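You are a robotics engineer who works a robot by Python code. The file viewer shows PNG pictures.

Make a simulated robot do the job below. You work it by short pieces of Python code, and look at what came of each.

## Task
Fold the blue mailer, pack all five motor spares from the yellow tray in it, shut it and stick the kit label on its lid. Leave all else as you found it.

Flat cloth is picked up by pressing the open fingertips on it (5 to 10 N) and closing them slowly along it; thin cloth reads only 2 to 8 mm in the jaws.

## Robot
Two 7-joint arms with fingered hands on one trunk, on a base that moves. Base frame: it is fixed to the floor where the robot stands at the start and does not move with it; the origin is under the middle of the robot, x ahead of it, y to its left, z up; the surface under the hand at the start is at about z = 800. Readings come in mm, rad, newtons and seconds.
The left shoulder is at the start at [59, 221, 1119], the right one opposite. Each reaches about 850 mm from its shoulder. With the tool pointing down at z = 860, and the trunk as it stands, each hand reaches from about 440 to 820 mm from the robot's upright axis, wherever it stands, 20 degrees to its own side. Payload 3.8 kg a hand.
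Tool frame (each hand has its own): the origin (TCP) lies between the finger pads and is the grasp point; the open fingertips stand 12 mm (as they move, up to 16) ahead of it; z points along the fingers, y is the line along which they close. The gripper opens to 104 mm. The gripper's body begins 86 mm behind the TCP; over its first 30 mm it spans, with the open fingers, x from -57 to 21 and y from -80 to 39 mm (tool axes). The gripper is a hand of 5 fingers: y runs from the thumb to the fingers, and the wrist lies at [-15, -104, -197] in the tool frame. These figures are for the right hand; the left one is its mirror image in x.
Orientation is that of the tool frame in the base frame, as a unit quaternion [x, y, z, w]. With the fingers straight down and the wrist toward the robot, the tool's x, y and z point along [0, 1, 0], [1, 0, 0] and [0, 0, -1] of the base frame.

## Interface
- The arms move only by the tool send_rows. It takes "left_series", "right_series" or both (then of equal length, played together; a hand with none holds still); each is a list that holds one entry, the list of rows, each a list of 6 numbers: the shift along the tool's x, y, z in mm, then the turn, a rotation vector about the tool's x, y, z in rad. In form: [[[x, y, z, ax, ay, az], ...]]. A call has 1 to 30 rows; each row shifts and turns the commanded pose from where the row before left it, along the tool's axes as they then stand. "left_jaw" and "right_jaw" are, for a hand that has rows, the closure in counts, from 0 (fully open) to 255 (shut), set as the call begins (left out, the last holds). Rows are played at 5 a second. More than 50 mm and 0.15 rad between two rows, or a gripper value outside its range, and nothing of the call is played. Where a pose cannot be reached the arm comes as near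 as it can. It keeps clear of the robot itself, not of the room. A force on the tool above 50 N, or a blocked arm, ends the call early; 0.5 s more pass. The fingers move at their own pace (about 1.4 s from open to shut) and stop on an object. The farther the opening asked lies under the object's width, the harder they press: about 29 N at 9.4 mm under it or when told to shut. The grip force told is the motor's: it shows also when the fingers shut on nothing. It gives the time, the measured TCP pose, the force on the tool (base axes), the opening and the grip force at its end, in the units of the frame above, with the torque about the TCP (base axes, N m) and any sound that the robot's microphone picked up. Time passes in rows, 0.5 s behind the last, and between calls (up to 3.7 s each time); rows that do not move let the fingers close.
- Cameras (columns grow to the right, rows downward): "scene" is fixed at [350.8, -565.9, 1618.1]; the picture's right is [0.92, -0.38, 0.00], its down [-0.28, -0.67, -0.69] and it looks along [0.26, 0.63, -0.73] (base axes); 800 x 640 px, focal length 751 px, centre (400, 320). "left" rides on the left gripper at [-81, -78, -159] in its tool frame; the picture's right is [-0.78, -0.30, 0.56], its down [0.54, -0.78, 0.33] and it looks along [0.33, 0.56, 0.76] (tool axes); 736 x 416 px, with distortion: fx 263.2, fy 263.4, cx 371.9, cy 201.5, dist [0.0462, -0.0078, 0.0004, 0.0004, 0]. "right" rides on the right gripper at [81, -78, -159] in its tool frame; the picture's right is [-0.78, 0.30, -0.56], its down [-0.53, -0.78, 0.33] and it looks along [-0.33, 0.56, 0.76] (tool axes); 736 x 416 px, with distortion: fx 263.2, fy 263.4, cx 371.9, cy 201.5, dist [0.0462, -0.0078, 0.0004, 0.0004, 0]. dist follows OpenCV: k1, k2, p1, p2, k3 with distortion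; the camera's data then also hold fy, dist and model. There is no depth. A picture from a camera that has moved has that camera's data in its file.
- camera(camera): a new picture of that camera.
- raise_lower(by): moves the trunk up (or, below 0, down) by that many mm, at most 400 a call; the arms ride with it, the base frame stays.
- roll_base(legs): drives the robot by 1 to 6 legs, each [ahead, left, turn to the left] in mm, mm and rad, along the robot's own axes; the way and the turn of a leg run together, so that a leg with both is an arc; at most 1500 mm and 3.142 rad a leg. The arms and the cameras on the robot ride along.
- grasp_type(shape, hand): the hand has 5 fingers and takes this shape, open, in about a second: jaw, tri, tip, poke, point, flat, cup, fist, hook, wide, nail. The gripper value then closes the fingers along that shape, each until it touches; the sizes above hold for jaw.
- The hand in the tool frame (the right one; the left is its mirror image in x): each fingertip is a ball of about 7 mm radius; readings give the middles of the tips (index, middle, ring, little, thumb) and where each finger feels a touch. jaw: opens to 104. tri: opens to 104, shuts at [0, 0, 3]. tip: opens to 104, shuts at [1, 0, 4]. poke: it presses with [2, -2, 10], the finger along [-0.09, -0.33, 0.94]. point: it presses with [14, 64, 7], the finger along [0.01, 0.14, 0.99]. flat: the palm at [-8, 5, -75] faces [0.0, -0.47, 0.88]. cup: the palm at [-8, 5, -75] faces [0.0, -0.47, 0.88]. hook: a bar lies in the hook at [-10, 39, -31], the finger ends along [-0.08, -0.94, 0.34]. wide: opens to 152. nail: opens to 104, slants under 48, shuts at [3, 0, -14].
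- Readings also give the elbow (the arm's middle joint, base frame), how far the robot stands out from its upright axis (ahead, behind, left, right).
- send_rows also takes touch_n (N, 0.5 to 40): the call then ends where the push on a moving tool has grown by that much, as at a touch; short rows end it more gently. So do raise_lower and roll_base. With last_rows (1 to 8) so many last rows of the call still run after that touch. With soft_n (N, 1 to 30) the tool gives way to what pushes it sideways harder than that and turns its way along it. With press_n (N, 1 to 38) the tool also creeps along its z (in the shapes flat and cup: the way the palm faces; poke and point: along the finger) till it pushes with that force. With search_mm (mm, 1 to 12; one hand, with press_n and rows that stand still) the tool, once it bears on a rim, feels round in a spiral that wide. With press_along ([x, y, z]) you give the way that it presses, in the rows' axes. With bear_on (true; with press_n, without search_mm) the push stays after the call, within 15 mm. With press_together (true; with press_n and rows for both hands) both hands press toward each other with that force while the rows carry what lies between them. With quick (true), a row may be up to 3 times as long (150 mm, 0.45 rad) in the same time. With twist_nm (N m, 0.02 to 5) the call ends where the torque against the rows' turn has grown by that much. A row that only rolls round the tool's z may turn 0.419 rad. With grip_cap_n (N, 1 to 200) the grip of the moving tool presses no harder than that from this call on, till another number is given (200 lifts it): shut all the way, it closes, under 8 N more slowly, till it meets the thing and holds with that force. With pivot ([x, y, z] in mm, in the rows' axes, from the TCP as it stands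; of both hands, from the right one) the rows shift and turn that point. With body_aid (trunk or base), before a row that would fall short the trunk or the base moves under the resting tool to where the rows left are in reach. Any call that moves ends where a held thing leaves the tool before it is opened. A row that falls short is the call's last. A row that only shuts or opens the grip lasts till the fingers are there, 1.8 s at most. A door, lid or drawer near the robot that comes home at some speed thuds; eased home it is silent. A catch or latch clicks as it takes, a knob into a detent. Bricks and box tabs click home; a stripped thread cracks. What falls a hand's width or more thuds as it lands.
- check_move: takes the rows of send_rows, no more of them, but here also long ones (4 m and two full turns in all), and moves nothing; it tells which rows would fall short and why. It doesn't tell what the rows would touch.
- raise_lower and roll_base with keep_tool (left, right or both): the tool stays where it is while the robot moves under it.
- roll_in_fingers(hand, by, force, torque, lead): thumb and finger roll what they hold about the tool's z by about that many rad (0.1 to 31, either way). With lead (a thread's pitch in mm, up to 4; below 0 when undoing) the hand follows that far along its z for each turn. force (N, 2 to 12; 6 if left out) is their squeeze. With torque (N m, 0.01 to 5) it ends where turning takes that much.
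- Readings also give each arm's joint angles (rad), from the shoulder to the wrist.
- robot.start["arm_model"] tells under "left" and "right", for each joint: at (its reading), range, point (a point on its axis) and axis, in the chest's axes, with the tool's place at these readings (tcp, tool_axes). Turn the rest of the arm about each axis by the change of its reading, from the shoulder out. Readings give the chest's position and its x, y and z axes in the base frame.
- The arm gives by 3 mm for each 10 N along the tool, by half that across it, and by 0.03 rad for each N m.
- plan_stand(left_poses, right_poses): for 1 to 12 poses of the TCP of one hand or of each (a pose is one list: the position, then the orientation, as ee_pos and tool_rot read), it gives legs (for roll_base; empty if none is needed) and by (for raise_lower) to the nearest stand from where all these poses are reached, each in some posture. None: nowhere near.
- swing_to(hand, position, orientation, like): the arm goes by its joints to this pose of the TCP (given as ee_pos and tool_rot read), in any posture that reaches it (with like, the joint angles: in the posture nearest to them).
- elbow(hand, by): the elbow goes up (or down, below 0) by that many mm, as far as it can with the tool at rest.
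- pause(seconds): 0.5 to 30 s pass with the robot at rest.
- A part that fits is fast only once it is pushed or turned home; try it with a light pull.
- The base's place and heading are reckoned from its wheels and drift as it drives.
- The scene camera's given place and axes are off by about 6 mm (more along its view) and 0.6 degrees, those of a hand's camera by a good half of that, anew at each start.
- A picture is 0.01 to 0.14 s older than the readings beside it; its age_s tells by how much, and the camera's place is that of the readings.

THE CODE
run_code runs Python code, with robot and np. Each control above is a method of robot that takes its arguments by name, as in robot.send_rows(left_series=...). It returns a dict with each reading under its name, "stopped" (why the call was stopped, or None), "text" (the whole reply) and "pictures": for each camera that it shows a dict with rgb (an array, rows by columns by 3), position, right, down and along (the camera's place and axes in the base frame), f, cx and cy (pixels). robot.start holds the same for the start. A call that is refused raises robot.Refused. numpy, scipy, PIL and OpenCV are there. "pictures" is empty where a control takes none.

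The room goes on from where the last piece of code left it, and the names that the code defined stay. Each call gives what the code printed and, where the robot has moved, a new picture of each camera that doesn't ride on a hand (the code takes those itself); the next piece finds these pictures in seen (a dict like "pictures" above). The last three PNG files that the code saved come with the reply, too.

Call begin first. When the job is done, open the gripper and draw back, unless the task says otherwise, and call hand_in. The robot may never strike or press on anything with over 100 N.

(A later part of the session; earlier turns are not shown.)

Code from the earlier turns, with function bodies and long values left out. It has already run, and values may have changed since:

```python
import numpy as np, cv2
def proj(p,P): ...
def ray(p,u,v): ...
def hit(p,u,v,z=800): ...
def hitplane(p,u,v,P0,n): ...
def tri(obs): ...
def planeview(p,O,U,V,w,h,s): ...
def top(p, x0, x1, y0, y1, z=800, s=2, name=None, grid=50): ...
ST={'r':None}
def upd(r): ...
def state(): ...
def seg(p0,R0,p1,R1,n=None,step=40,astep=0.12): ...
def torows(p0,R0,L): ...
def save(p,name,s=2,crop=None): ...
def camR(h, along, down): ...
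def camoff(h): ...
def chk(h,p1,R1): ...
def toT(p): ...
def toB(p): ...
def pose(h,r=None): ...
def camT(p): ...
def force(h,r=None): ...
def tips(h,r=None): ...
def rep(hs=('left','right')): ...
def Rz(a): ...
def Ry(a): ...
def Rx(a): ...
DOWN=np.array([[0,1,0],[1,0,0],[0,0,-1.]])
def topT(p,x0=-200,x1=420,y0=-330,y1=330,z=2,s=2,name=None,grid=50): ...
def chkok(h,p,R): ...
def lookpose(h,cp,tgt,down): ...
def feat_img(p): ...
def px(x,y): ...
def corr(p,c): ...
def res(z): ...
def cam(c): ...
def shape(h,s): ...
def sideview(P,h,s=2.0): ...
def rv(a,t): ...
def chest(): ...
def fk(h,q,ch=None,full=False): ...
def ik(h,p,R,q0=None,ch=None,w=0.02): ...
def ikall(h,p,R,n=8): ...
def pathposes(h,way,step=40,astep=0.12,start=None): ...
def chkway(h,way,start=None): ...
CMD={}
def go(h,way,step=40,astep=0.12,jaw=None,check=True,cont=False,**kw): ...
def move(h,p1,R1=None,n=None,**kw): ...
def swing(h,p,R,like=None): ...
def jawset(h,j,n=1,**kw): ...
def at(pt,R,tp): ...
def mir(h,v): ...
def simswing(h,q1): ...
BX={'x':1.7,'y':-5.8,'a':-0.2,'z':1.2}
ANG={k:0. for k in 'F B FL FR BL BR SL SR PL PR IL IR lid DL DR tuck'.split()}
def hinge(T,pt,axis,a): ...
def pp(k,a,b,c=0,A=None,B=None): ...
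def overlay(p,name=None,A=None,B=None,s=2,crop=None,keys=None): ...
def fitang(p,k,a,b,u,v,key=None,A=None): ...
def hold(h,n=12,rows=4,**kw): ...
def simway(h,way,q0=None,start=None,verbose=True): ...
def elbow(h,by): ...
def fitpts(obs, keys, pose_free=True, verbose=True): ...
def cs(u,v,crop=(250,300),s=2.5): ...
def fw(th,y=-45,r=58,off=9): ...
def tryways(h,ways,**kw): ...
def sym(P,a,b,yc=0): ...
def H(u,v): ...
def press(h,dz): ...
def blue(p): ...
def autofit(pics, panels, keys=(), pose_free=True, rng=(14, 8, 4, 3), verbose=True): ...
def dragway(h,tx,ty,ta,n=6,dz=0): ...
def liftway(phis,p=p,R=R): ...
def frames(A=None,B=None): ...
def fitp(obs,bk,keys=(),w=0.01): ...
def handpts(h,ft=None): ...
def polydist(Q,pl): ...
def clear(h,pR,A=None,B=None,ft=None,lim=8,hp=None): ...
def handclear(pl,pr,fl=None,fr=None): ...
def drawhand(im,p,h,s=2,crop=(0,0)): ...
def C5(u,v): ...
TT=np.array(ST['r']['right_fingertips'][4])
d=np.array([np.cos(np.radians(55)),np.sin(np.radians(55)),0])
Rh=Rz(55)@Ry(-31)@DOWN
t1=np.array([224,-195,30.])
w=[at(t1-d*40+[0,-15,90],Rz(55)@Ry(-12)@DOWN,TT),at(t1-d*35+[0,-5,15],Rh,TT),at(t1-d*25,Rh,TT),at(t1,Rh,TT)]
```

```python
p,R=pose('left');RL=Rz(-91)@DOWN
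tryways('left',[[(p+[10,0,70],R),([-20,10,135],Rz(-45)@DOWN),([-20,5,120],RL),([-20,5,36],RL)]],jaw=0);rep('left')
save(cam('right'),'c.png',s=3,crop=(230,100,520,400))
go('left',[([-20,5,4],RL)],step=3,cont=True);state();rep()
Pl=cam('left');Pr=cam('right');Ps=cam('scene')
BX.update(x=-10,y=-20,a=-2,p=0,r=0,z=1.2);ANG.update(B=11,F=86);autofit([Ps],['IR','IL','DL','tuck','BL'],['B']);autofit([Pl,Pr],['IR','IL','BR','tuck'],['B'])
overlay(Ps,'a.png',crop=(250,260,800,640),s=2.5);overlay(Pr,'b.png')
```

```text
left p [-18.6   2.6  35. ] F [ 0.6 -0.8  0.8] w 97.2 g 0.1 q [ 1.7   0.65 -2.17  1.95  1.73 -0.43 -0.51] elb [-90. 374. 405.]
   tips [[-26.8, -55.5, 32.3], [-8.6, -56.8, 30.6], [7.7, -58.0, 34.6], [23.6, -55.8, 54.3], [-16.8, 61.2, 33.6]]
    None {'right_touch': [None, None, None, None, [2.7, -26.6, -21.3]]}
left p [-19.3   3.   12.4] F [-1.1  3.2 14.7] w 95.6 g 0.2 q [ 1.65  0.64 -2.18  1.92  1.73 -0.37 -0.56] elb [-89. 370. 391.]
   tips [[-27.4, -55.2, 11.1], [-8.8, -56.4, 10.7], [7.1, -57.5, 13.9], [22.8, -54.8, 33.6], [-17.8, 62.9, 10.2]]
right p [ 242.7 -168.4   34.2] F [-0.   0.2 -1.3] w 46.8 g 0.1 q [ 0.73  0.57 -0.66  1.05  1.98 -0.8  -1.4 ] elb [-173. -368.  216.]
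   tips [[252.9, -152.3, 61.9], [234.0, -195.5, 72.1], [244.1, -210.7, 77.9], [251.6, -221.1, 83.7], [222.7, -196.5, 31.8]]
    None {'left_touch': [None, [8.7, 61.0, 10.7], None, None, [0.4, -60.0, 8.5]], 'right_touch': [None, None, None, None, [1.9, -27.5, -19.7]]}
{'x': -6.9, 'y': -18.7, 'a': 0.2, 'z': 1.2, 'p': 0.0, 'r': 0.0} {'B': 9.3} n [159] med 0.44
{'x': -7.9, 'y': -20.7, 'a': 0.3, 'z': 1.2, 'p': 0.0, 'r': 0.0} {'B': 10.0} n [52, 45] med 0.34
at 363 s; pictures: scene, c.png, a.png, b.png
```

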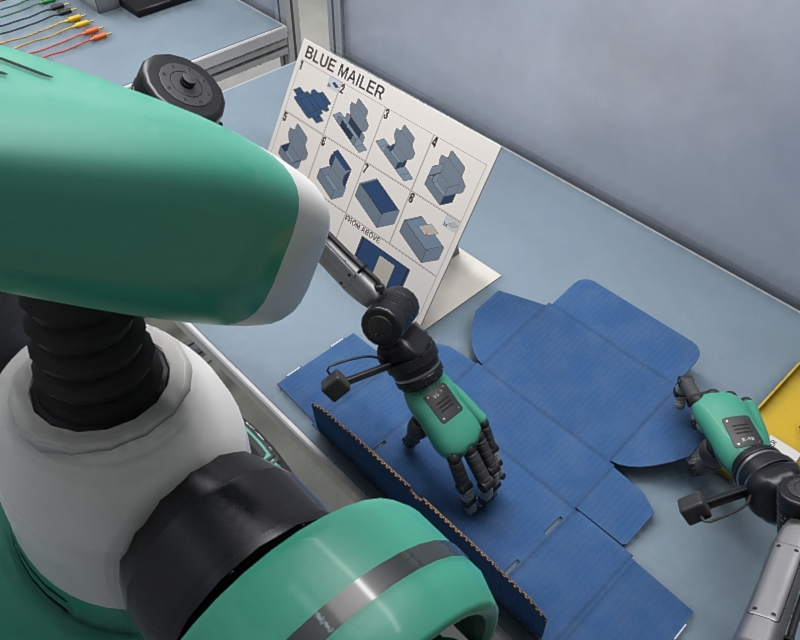

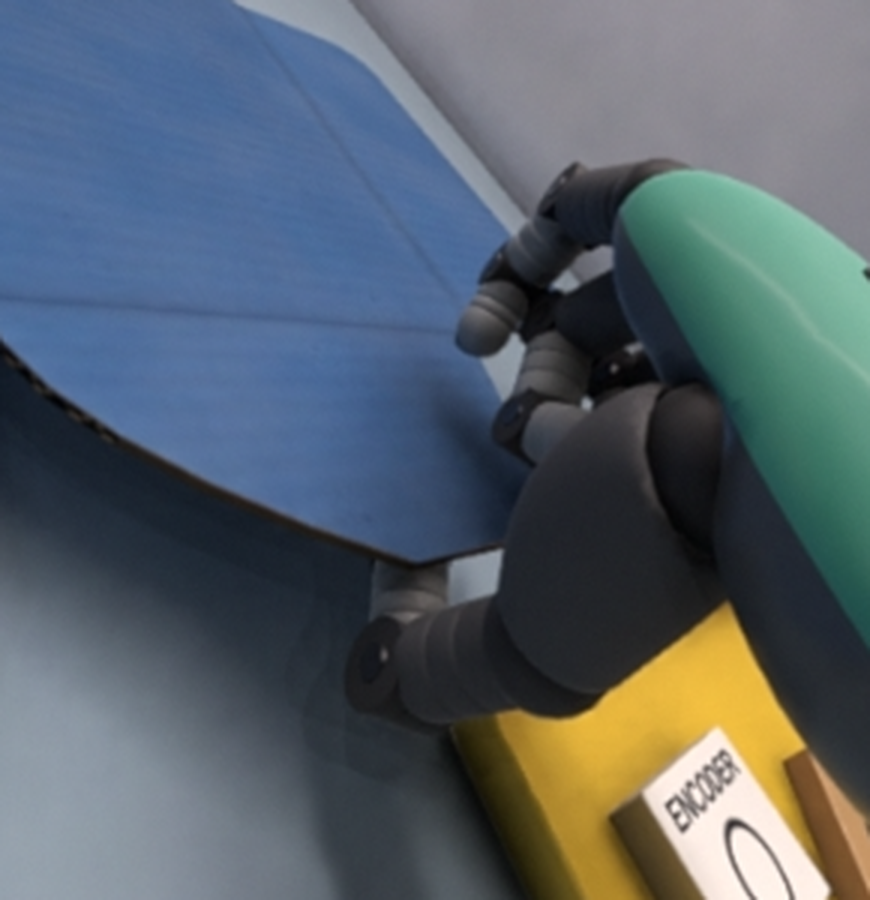

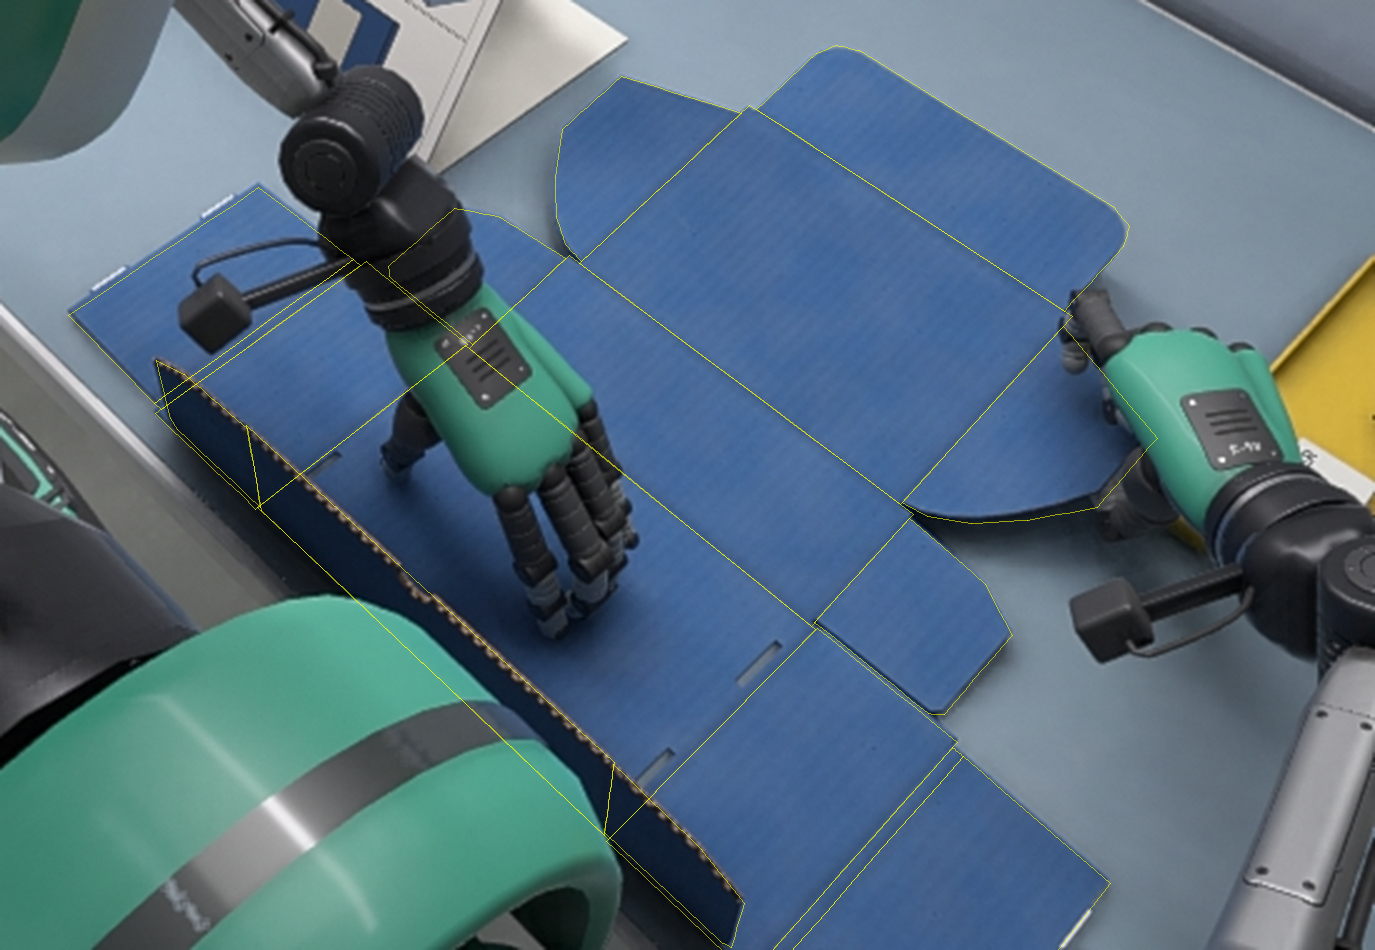

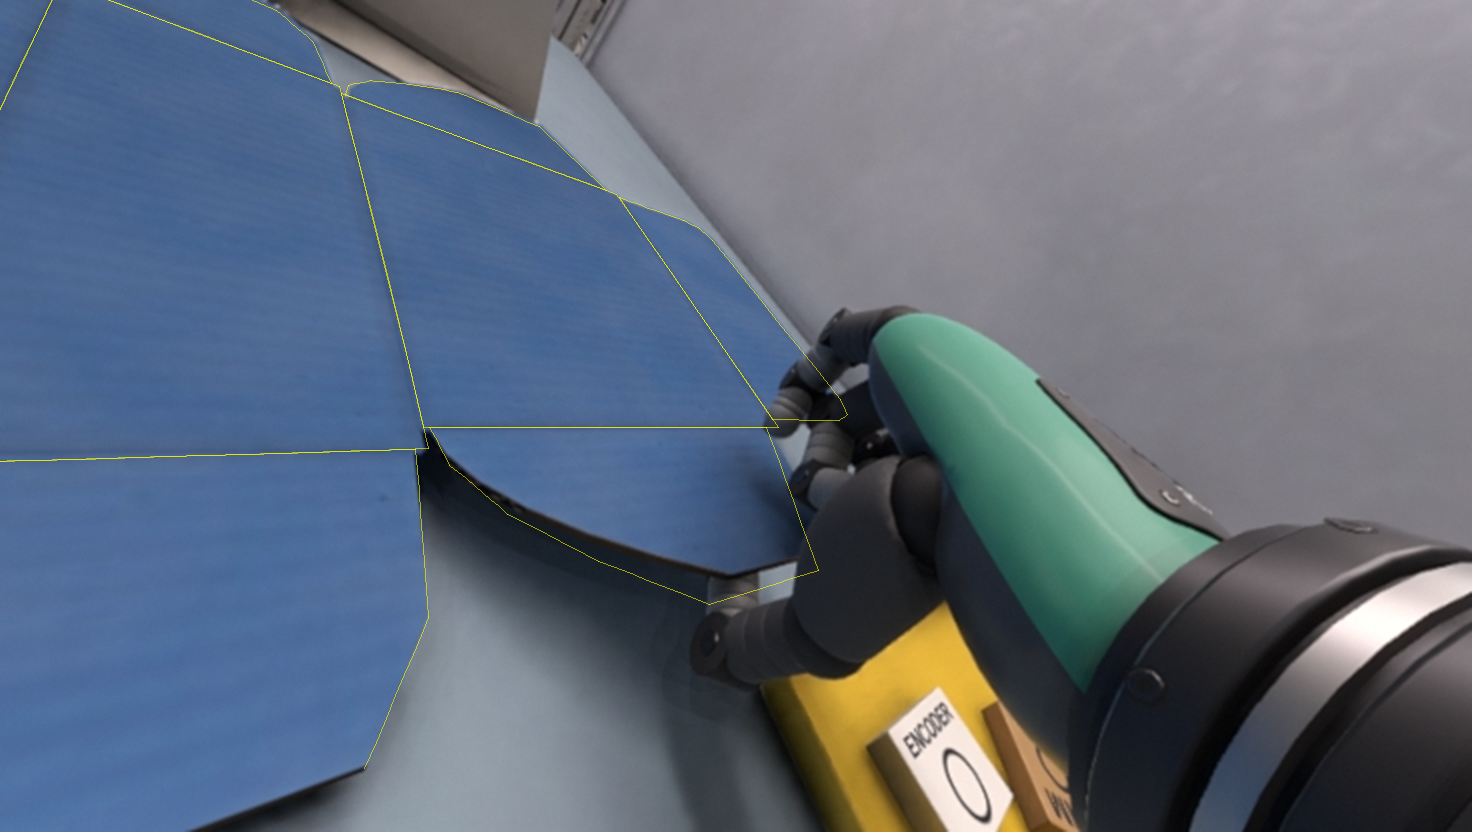

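```python
def rotabout(pR,pt,axis,a,frac=1.0,tp=None):
    Q=rv(np.array(axis,float),np.radians(a));p,R=pR
    if frac==1.0 or tp is None: return (pt+Q@(p-pt),Q@R)
    t=pt+Q@(p+R@tp-pt);R2=rv(np.array(axis,float),np.radians(a*frac))@R
    return (t-R2@tp,R2)
p,R=pose('right');go('right',[(p+[8,12,1],R)],step=3);state();rep('right')
save(cam('right'),'a.png',s=3,crop=(230,100,520,400))
hb=pp('B',0,0);ax=-frames()['base'][:3,1]
P0=CMD['right']
go('right',[rotabout(P0,hb,ax,a) for a in (5,10,15,20)],step=8,cont=True);state();rep()
Pr=cam('right');Ps=cam('scene');ANG['B']=30;autofit([Ps],['DL','tuck'],['B'],pose_free=False)
overlay(Pr,'b.png')
```

```text
right p [ 251.5 -157.2   37.3] F [-0.5 -2.4 -1.7] w 46.6 g 0.1 q [ 0.75  0.54 -0.67  1.03  1.96 -0.79 -1.38] elb [-165. -362.  220.]
   tips [[261.7, -141.0, 65.0], [242.8, -184.3, 75.2], [252.9, -199.5, 81.0], [260.4, -209.8, 86.8], [230.8, -183.9, 33.5]]
    None {'left_touch': [None, [7.6, 64.4, 10.9], None, None, [-3.3, -63.8, 8.3]], 'right_touch': [None, None, None, None, [2.2, -43.1, -30.9]]}
left p [-19.8   2.8  12.9] F [-0.8  1.2 16. ] w 92.9 g 0.0 q [ 1.65  0.64 -2.18  1.92  1.73 -0.37 -0.56] elb [-90. 371. 390.]
   tips [[-27.9, -55.5, 11.6], [-9.8, -58.2, 10.3], [6.6, -57.7, 14.4], [22.3, -55.0, 34.1], [-18.7, 59.7, 10.1]]
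right p [ 230.5 -155.7   94.9] F [ 1.1  0.1 -1.7] w 47.7 g 0.1 q [ 0.49  0.63 -0.47  1.4   2.02 -0.64 -1.64] elb [-222. -386.  197.]
   tips [[230.7, -139.7, 124.5], [209.2, -182.9, 127.3], [216.6, -198.1, 136.2], [221.6, -208.6, 144.2], [213.0, -183.0, 83.7]]
    None {'left_touch': [None, [8.6, 61.6, 11.0], None, None, [-3.4, -62.0, 7.7]], 'right_touch': [None, None, None, None, [2.9, -28.0, -18.9]]}
{'x': -7.9, 'y': -20.7, 'a': 0.4, 'z': 1.2, 'p': 0.0, 'r': 0.0} {'B': 27.3} n [87] med 0.05
at 372 s; pictures: scene, a.png, b.png
```

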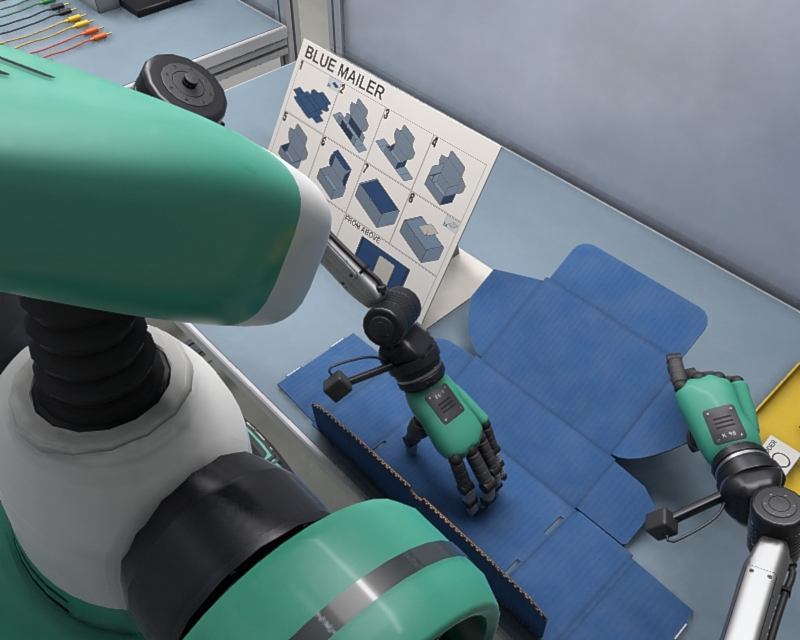

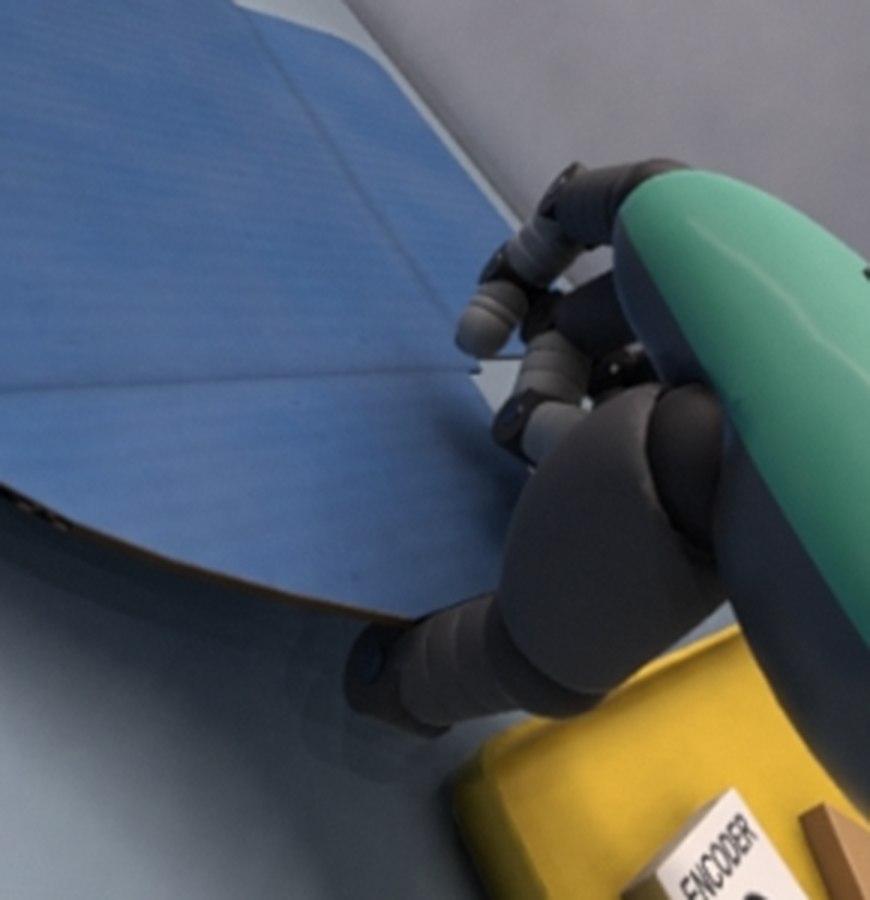

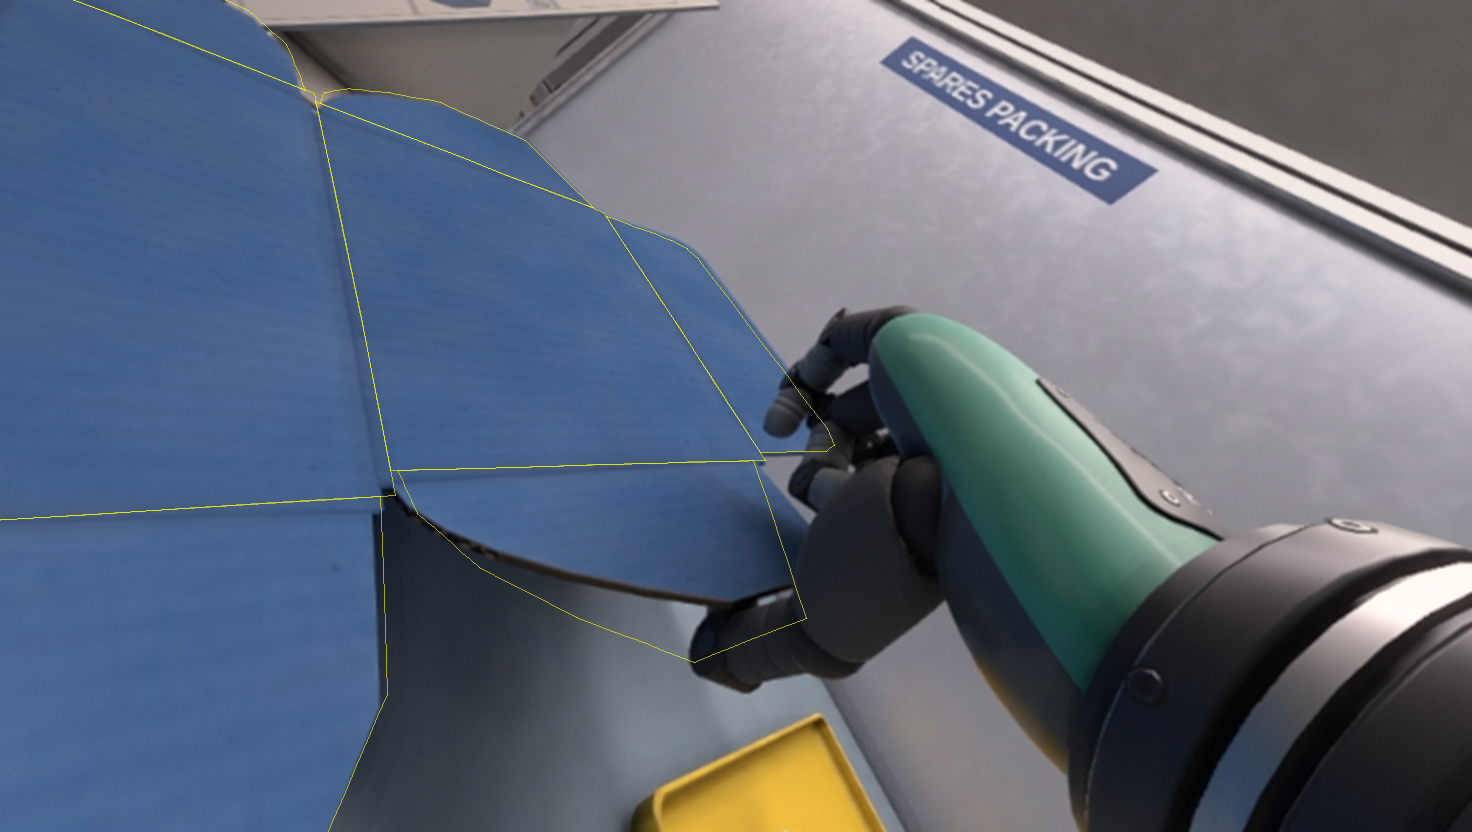

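```python
ANG['DR']=20
for a in range(20,91,10):
    q=rotabout(P0,hb,ax,a);print(a,q[0].round(),clear('right',q,A={'B':a+7},lim=15),clear('left',pose('left'),A={'B':a+7},lim=15),handclear(pose('left'),q))
print(chkway('right',[rotabout(P0,hb,ax,a) for a in range(25,81,5)]))
go('right',[rotabout(P0,hb,ax,a) for a in range(25,56,5)],step=8,cont=True);state();rep()
Pr=cam('right');Ps=cam('scene');ANG['B']=62;autofit([Ps],['DL','tuck','BR','BL'],['B','lid'],pose_free=False)
overlay(Pr,'b.png');overlay(Ps,'a.png',crop=(250,160,800,640),s=2)
```

```text
20 [ 228. -156.   95.] {'mid-DR': 14, 'thb-DR': -2, 'ring-DR': 12} {'mid-base': 0, 'idx-base': 2, 'thb-base': 0, 'ring-base': 4, 'mid-table': 3, 'idx-table': 4, 'thb-table': 3, 'ring-table': 7} 167
30 [ 209. -157.  121.] {'mid-DR': 14, 'thb-DR': -2, 'ring-DR': 12} {'mid-base': 0, 'idx-base': 2, 'thb-base': 0, 'ring-base': 4, 'mid-table': 3, 'idx-table': 4, 'thb-table': 3, 'ring-table': 7} 160
40 [ 186. -157.  144.] {'mid-DR': 14, 'thb-DR': -2, 'ring-DR': 12} {'mid-base': 0, 'idx-base': 2, 'thb-base': 0, 'ring-base': 4, 'mid-table': 3, 'idx-table': 4, 'thb-table': 3, 'ring-table': 7} 154
50 [ 160. -157.  162.] {'mid-DR': 14, 'thb-DR': -2, 'ring-DR': 12} {'mid-base': 0, 'idx-base': 2, 'thb-base': 0, 'ring-base': 4, 'mid-table': 3, 'idx-table': 4, 'thb-table': 3, 'ring-table': 7} 150
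60 [ 131. -157.  175.] {'mid-DR': 14, 'thb-DR': -2, 'ring-DR': 12} {'mid-base': 0, 'idx-base': 2, 'thb-base': 0, 'ring-base': 4, 'mid-table': 3, 'idx-table': 4, 'thb-table': 3, 'ring-table': 7} 148
70 [ 100. -157.  183.] {'mid-DR': 14, 'thb-DR': -2, 'ring-DR': 12} {'mid-base': 0, 'idx-base': 2, 'thb-base': 0, 'ring-base': 4, 'mid-table': 3, 'idx-table': 4, 'thb-table': 3, 'ring-table': 7} 146
80 [  67. -157.  186.] {'cam-FR': 12, 'mid-DR': 14, 'thb-DR': -2, 'ring-DR': 13, 'cam-PR': 13, 'cam-IR': 10, 'cam-table': 13} {'mid-base': 0, 'idx-base': 2, 'thb-base': 0, 'ring-base': 4, 'mid-table': 3, 'idx-table': 4, 'thb-table': 3, 'ring-table': 7} 137
90 [  36. -158.  182.] {'cam-FR': 7, 'mid-DR': 14, 'thb-DR': -2, 'ring-DR': 13, 'cam-SR': -2, 'cam-PR': -7, 'cam-IR': -14, 'cam-table': -11} {'mid-base': 0, 'idx-base': 2, 'thb-base': 0, 'ring-base': 4, 'cuff-lid': 5, 'cuff-tuck': 11, 'cuff-DL': 0, 'mid-table': 3, 'idx-table': 4, 'thb-table': 3, 'ring-table': 7} 127
(True, 'every row is in reach')
left p [-19.4   1.6  10.6] F [-0.7 -1.  15.6] w 91.8 g 0.1 q [ 1.65  0.64 -2.18  1.92  1.73 -0.37 -0.56] elb [-88. 372. 390.]
   tips [[-27.6, -56.6, 9.2], [-9.9, -57.9, 8.7], [6.9, -58.9, 11.9], [22.7, -56.3, 31.6], [-18.2, 58.6, 8.0]]
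right p [ 147.2 -157.6  169.2] F [ 1.2 -1.  -0.2] w 46.7 g 0.0 q [ 0.02  0.46 -0.05  1.79  2.23 -0.75 -2.39] elb [-329. -355.  142.]
   tips [[130.4, -141.6, 193.6], [111.1, -184.7, 183.6], [112.0, -200.0, 195.0], [111.5, -210.5, 204.4], [137.6, -185.4, 150.6]]
    None {'left_touch': [None, [8.0, 61.7, 10.9], None, None, [-2.5, -62.9, 8.1]], 'right_touch': [None, None, None, None, [2.8, -26.1, -17.6]]}
{'x': -7.9, 'y': -20.7, 'a': 0.4, 'z': 1.2, 'p': 0.0, 'r': 0.0} {'B': 51.2, 'lid': 9.6} n [114] med 0.49
at 379 s; pictures: scene, b.png, a.png
```

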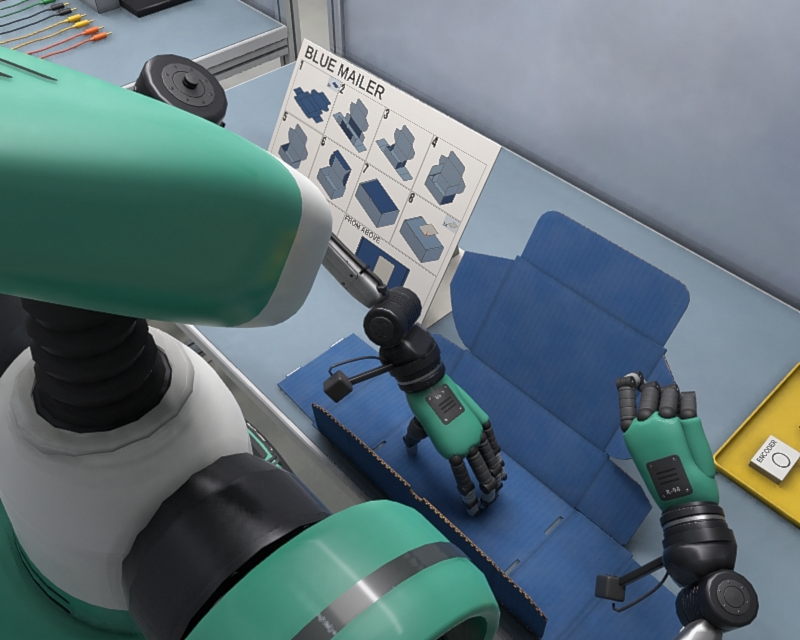

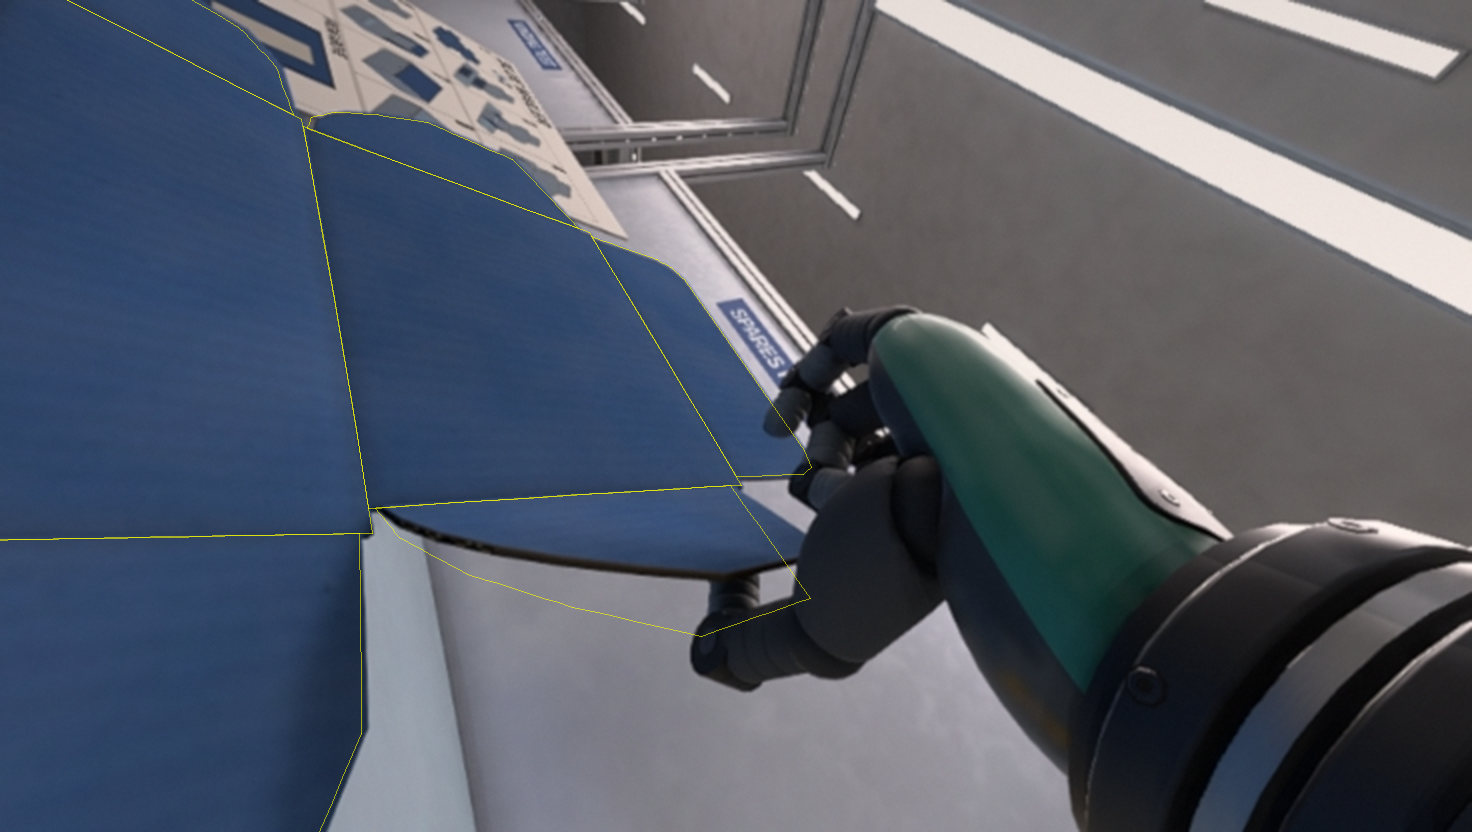

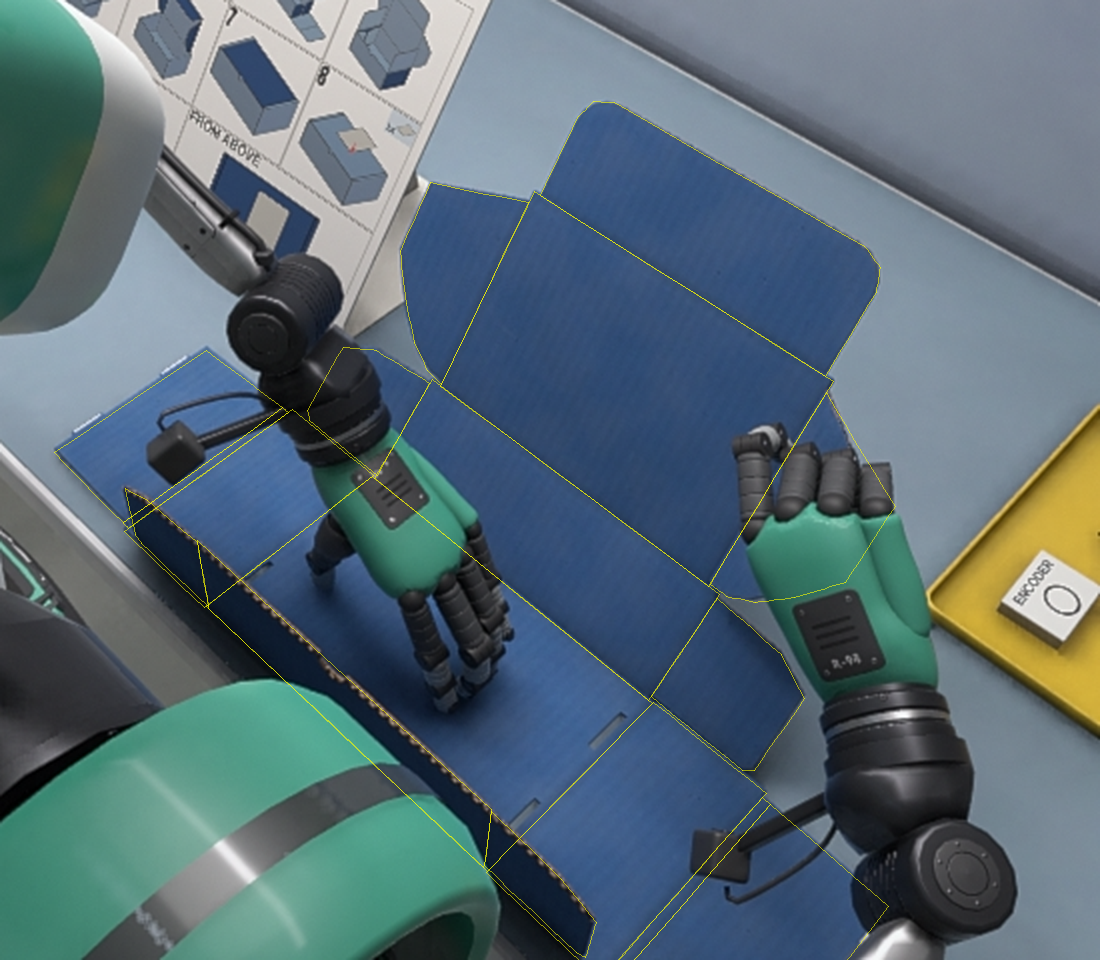

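```python
ANG['DR']=36
def hookpose(a,dy):
    p,R=rotabout(P0,hb,ax,a);t=p+R@TT+[0,dy,0]
    R2=rotabout(P0,hb,ax,55+(a-55)*0.45)[1];return (t-R2@TT,R2)
w=[hookpose(56,5),hookpose(60,8)]+[hookpose(a,9) for a in range(65,86,5)]
for a,q in zip([56,60,65,70,75,80,85],w): print(a,clear('right',q,A={'B':a-4},lim=12),{k:v for k,v in clear('left',pose('left'),A={'B':a-4},lim=20).items() if 'base' not in k and 'table' not in k})
go('right',w[:4],step=6,cont=True);state();rep('right');save(cam('right'),'c.png',s=3,crop=(130,100,520,400))
go('right',w[4:],step=6,cont=True);state();rep()
Pr=cam('right');Ps=cam('scene');ANG['B']=80;autofit([Ps],['DL','tuck','BR','BL'],['B','lid'],pose_free=False,rng=(25,14,8,4,3))
overlay(Pr,'b.png')
```

```text
56 {'thb-DR': -3, 'ring-DR': 11} {}
60 {'thb-DR': -5, 'ring-DR': 11} {}
65 {'thb-DR': -5, 'ring-DR': 10} {}
70 {'cam-FR': 10, 'thb-DR': -5, 'ring-DR': 9} {}
75 {'cam-FR': 3, 'thb-DR': -5, 'ring-DR': 8} {}
80 {'cam-FR': -1, 'thb-DR': -5, 'ring-DR': 6} {}
85 {'cam-FR': -4, 'thb-DR': -5, 'ring-DR': 5} {}
right p [ 104.4 -147.   182.7] F [ 1.1 -1.4 -0. ] w 46.9 g 0.0 q [-0.13  0.38  0.03  1.92  2.24 -0.81 -2.52] elb [-371. -333.  135.]
   tips [[84.8, -131.1, 205.0], [67.0, -174.3, 192.7], [66.6, -189.5, 204.2], [65.0, -200.0, 213.5], [98.3, -174.7, 162.7]]
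    None {'left_touch': [None, [8.2, 62.2, 10.4], None, None, [-2.7, -63.4, 7.5]], 'right_touch': [None, None, None, None, [3.9, -26.1, -15.9]]}
left p [-19.2   2.   10.6] F [-0.2  0.5 15.2] w 91.9 g 0.1 q [ 1.65  0.64 -2.18  1.92  1.73 -0.37 -0.56] elb [-88. 372. 390.]
   tips [[-27.4, -56.2, 9.4], [-9.7, -57.6, 8.8], [7.2, -58.6, 12.1], [22.8, -55.9, 31.9], [-18.8, 59.2, 8.4]]
right p [  58.9 -146.1  186.1] F [ 1.  -0.5 -0.5] w 47.0 g 0.0 q [-0.27  0.31  0.09  2.    2.3  -0.93 -2.7 ] elb [-412. -315.  137.]
   tips [[36.7, -130.2, 205.8], [20.5, -173.4, 191.6], [18.8, -188.6, 203.0], [16.1, -199.1, 212.1], [55.4, -173.5, 166.6]]
    None {'left_touch': [None, [8.0, 62.0, 10.7], None, None, [-4.0, -63.3, 8.6]], 'right_touch': [None, None, None, None, [3.6, -26.0, -15.7]]}
{'x': -7.9, 'y': -20.7, 'a': 0.4, 'z': 1.2, 'p': 0.0, 'r': 0.0} {'B': 75.2, 'lid': 8.3} n [89] med 0.57
at 388 s; pictures: scene, c.png, b.png
```

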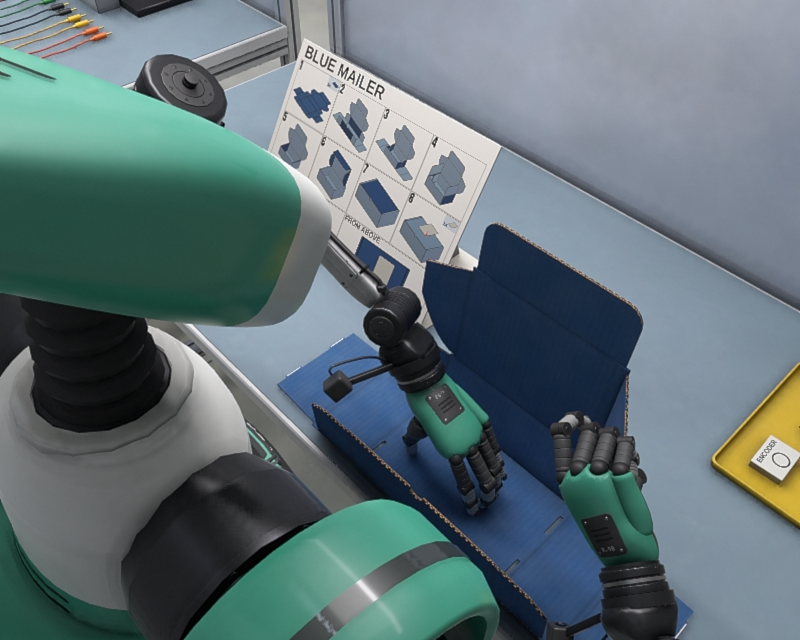

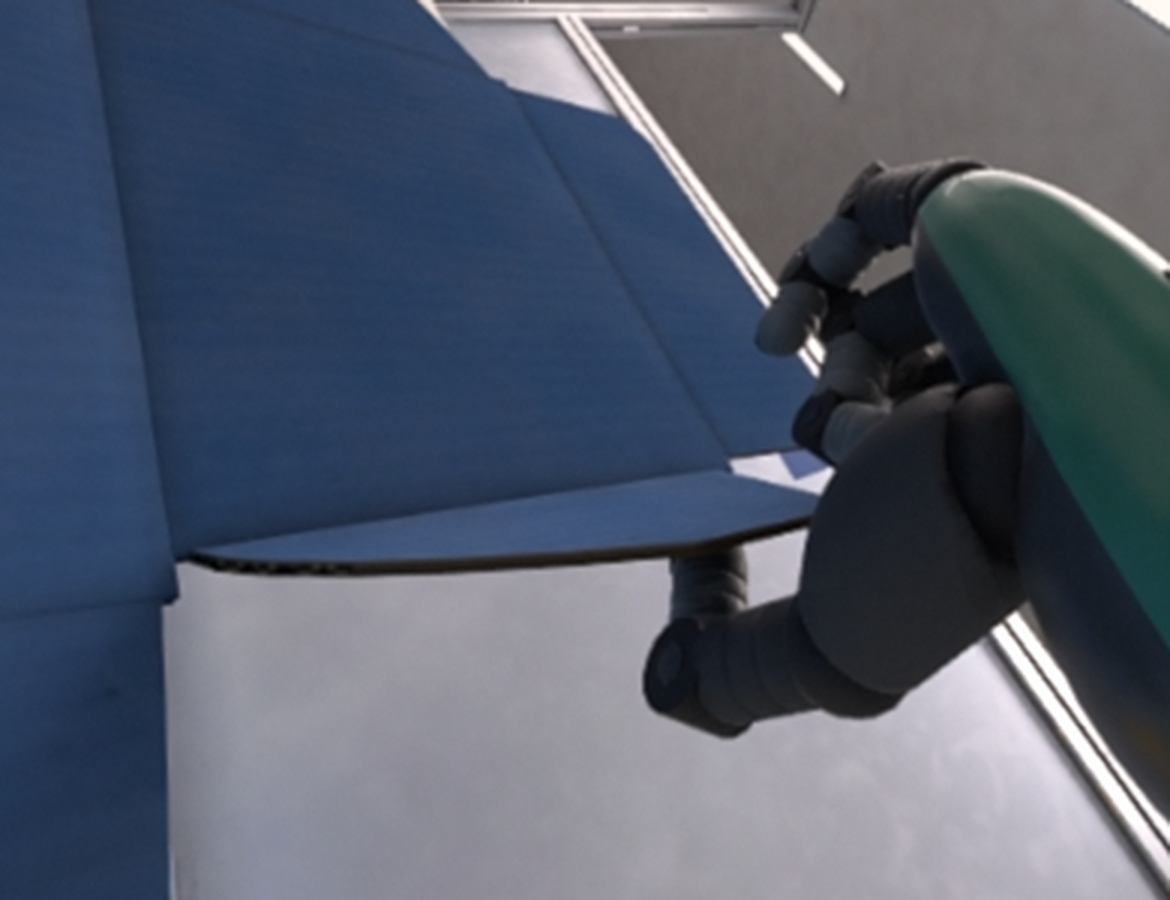

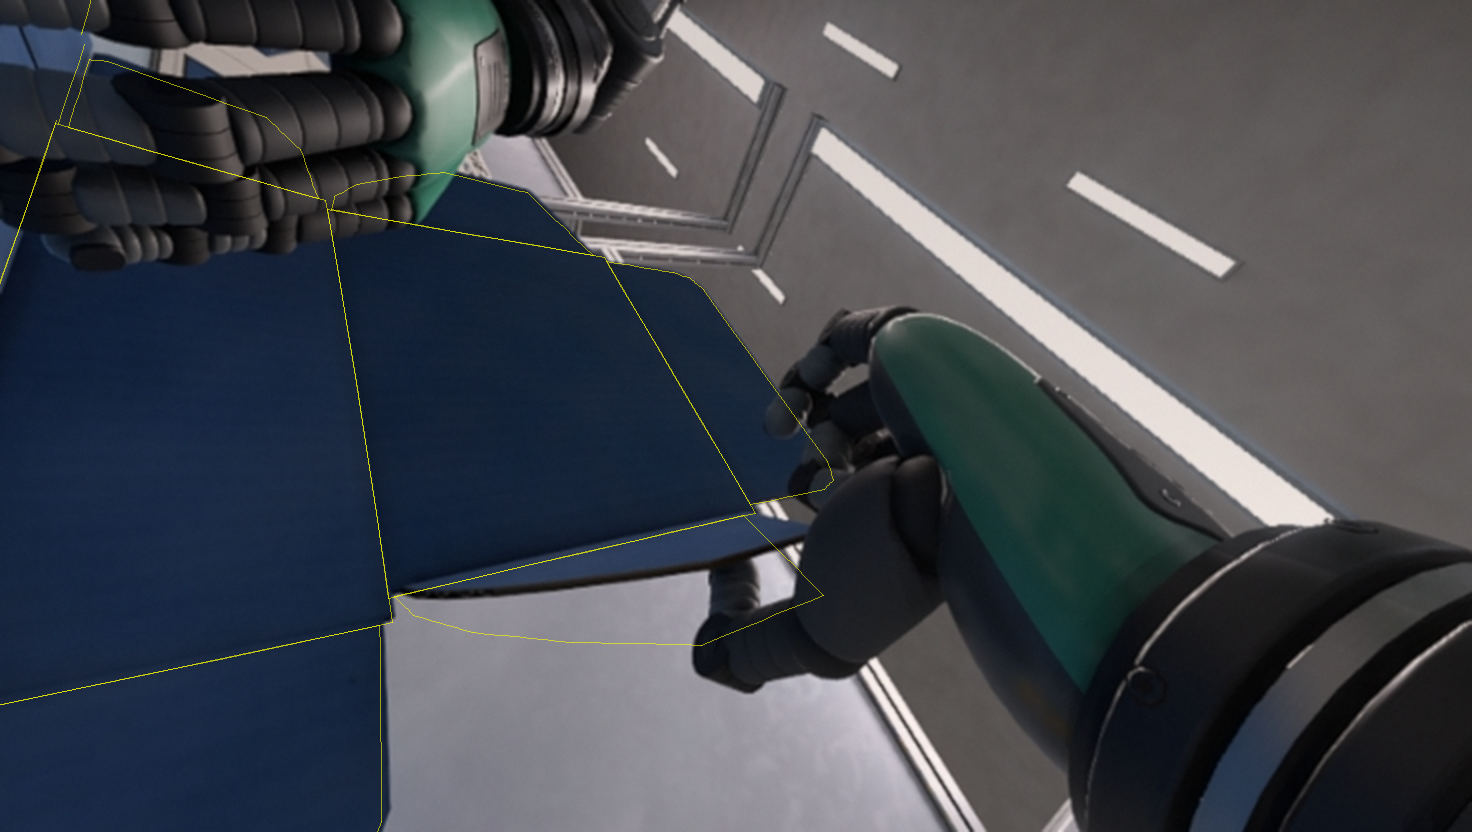

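```python
w=[hookpose(75,7),hookpose(65,3),hookpose(56,-2)]+[(lambda q:(q[0]+[0,-4,0],q[1]))(rotabout(P0,hb,ax,a)) for a in (50,45,40,36)]
go('right',w,step=8,cont=True);state();rep('right');save(cam('right'),'c.png',s=3,crop=(130,100,520,400))
p,R=CMD['right'];go('right',[(p+[0,-40,0],R),(p+[-20,-90,0],R)],step=10,cont=True);state();rep('right')
Pr=cam('right');Ps=cam('scene');ANG.update(B=38,lid=2,DR=25);autofit([Ps],['DL','tuck','BR','BL','DR'],['B','lid','DR'],pose_free=False,rng=(25,14,8,4,3))
overlay(Pr,'b.png');overlay(Ps,'a.png',crop=(250,160,800,640),s=2)
```

```text
right p [ 198.  -158.6  134.5] F [-0.  -0.3 -0.2] w 46.9 g 0.1 q [ 0.27  0.61 -0.27  1.62  2.13 -0.62 -1.97] elb [-271. -384.  176.]
   tips [[190.0, -142.5, 163.0], [168.6, -185.7, 160.0], [173.4, -200.9, 170.5], [176.0, -211.3, 179.6], [182.6, -186.2, 120.2]]
    None {'left_touch': [None, [8.6, 61.9, 11.6], None, None, [-4.2, -62.4, 8.0]]}
right p [ 176.9 -248.5  134.3] F [-0.1 -0.   0.2] w 46.9 g 0.1 q [ 0.16  0.69 -0.07  1.56  2.25 -0.82 -2.04] elb [-297. -408.  185.]
   tips [[168.9, -232.5, 162.8], [147.6, -275.7, 159.8], [152.3, -290.9, 170.3], [154.9, -301.3, 179.4], [161.5, -276.2, 120.0]]
    None {'left_touch': [None, [7.4, 61.6, 12.3], None, None, [-3.4, -62.2, 8.0]]}
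{'x': -7.9, 'y': -20.7, 'a': 0.4, 'z': 1.2, 'p': 0.0, 'r': 0.0} {'B': 42.2, 'lid': -1.5, 'DR': 31.9} n [148] med 0.48
at 401 s; pictures: scene, c.png, b.png, a.png
```

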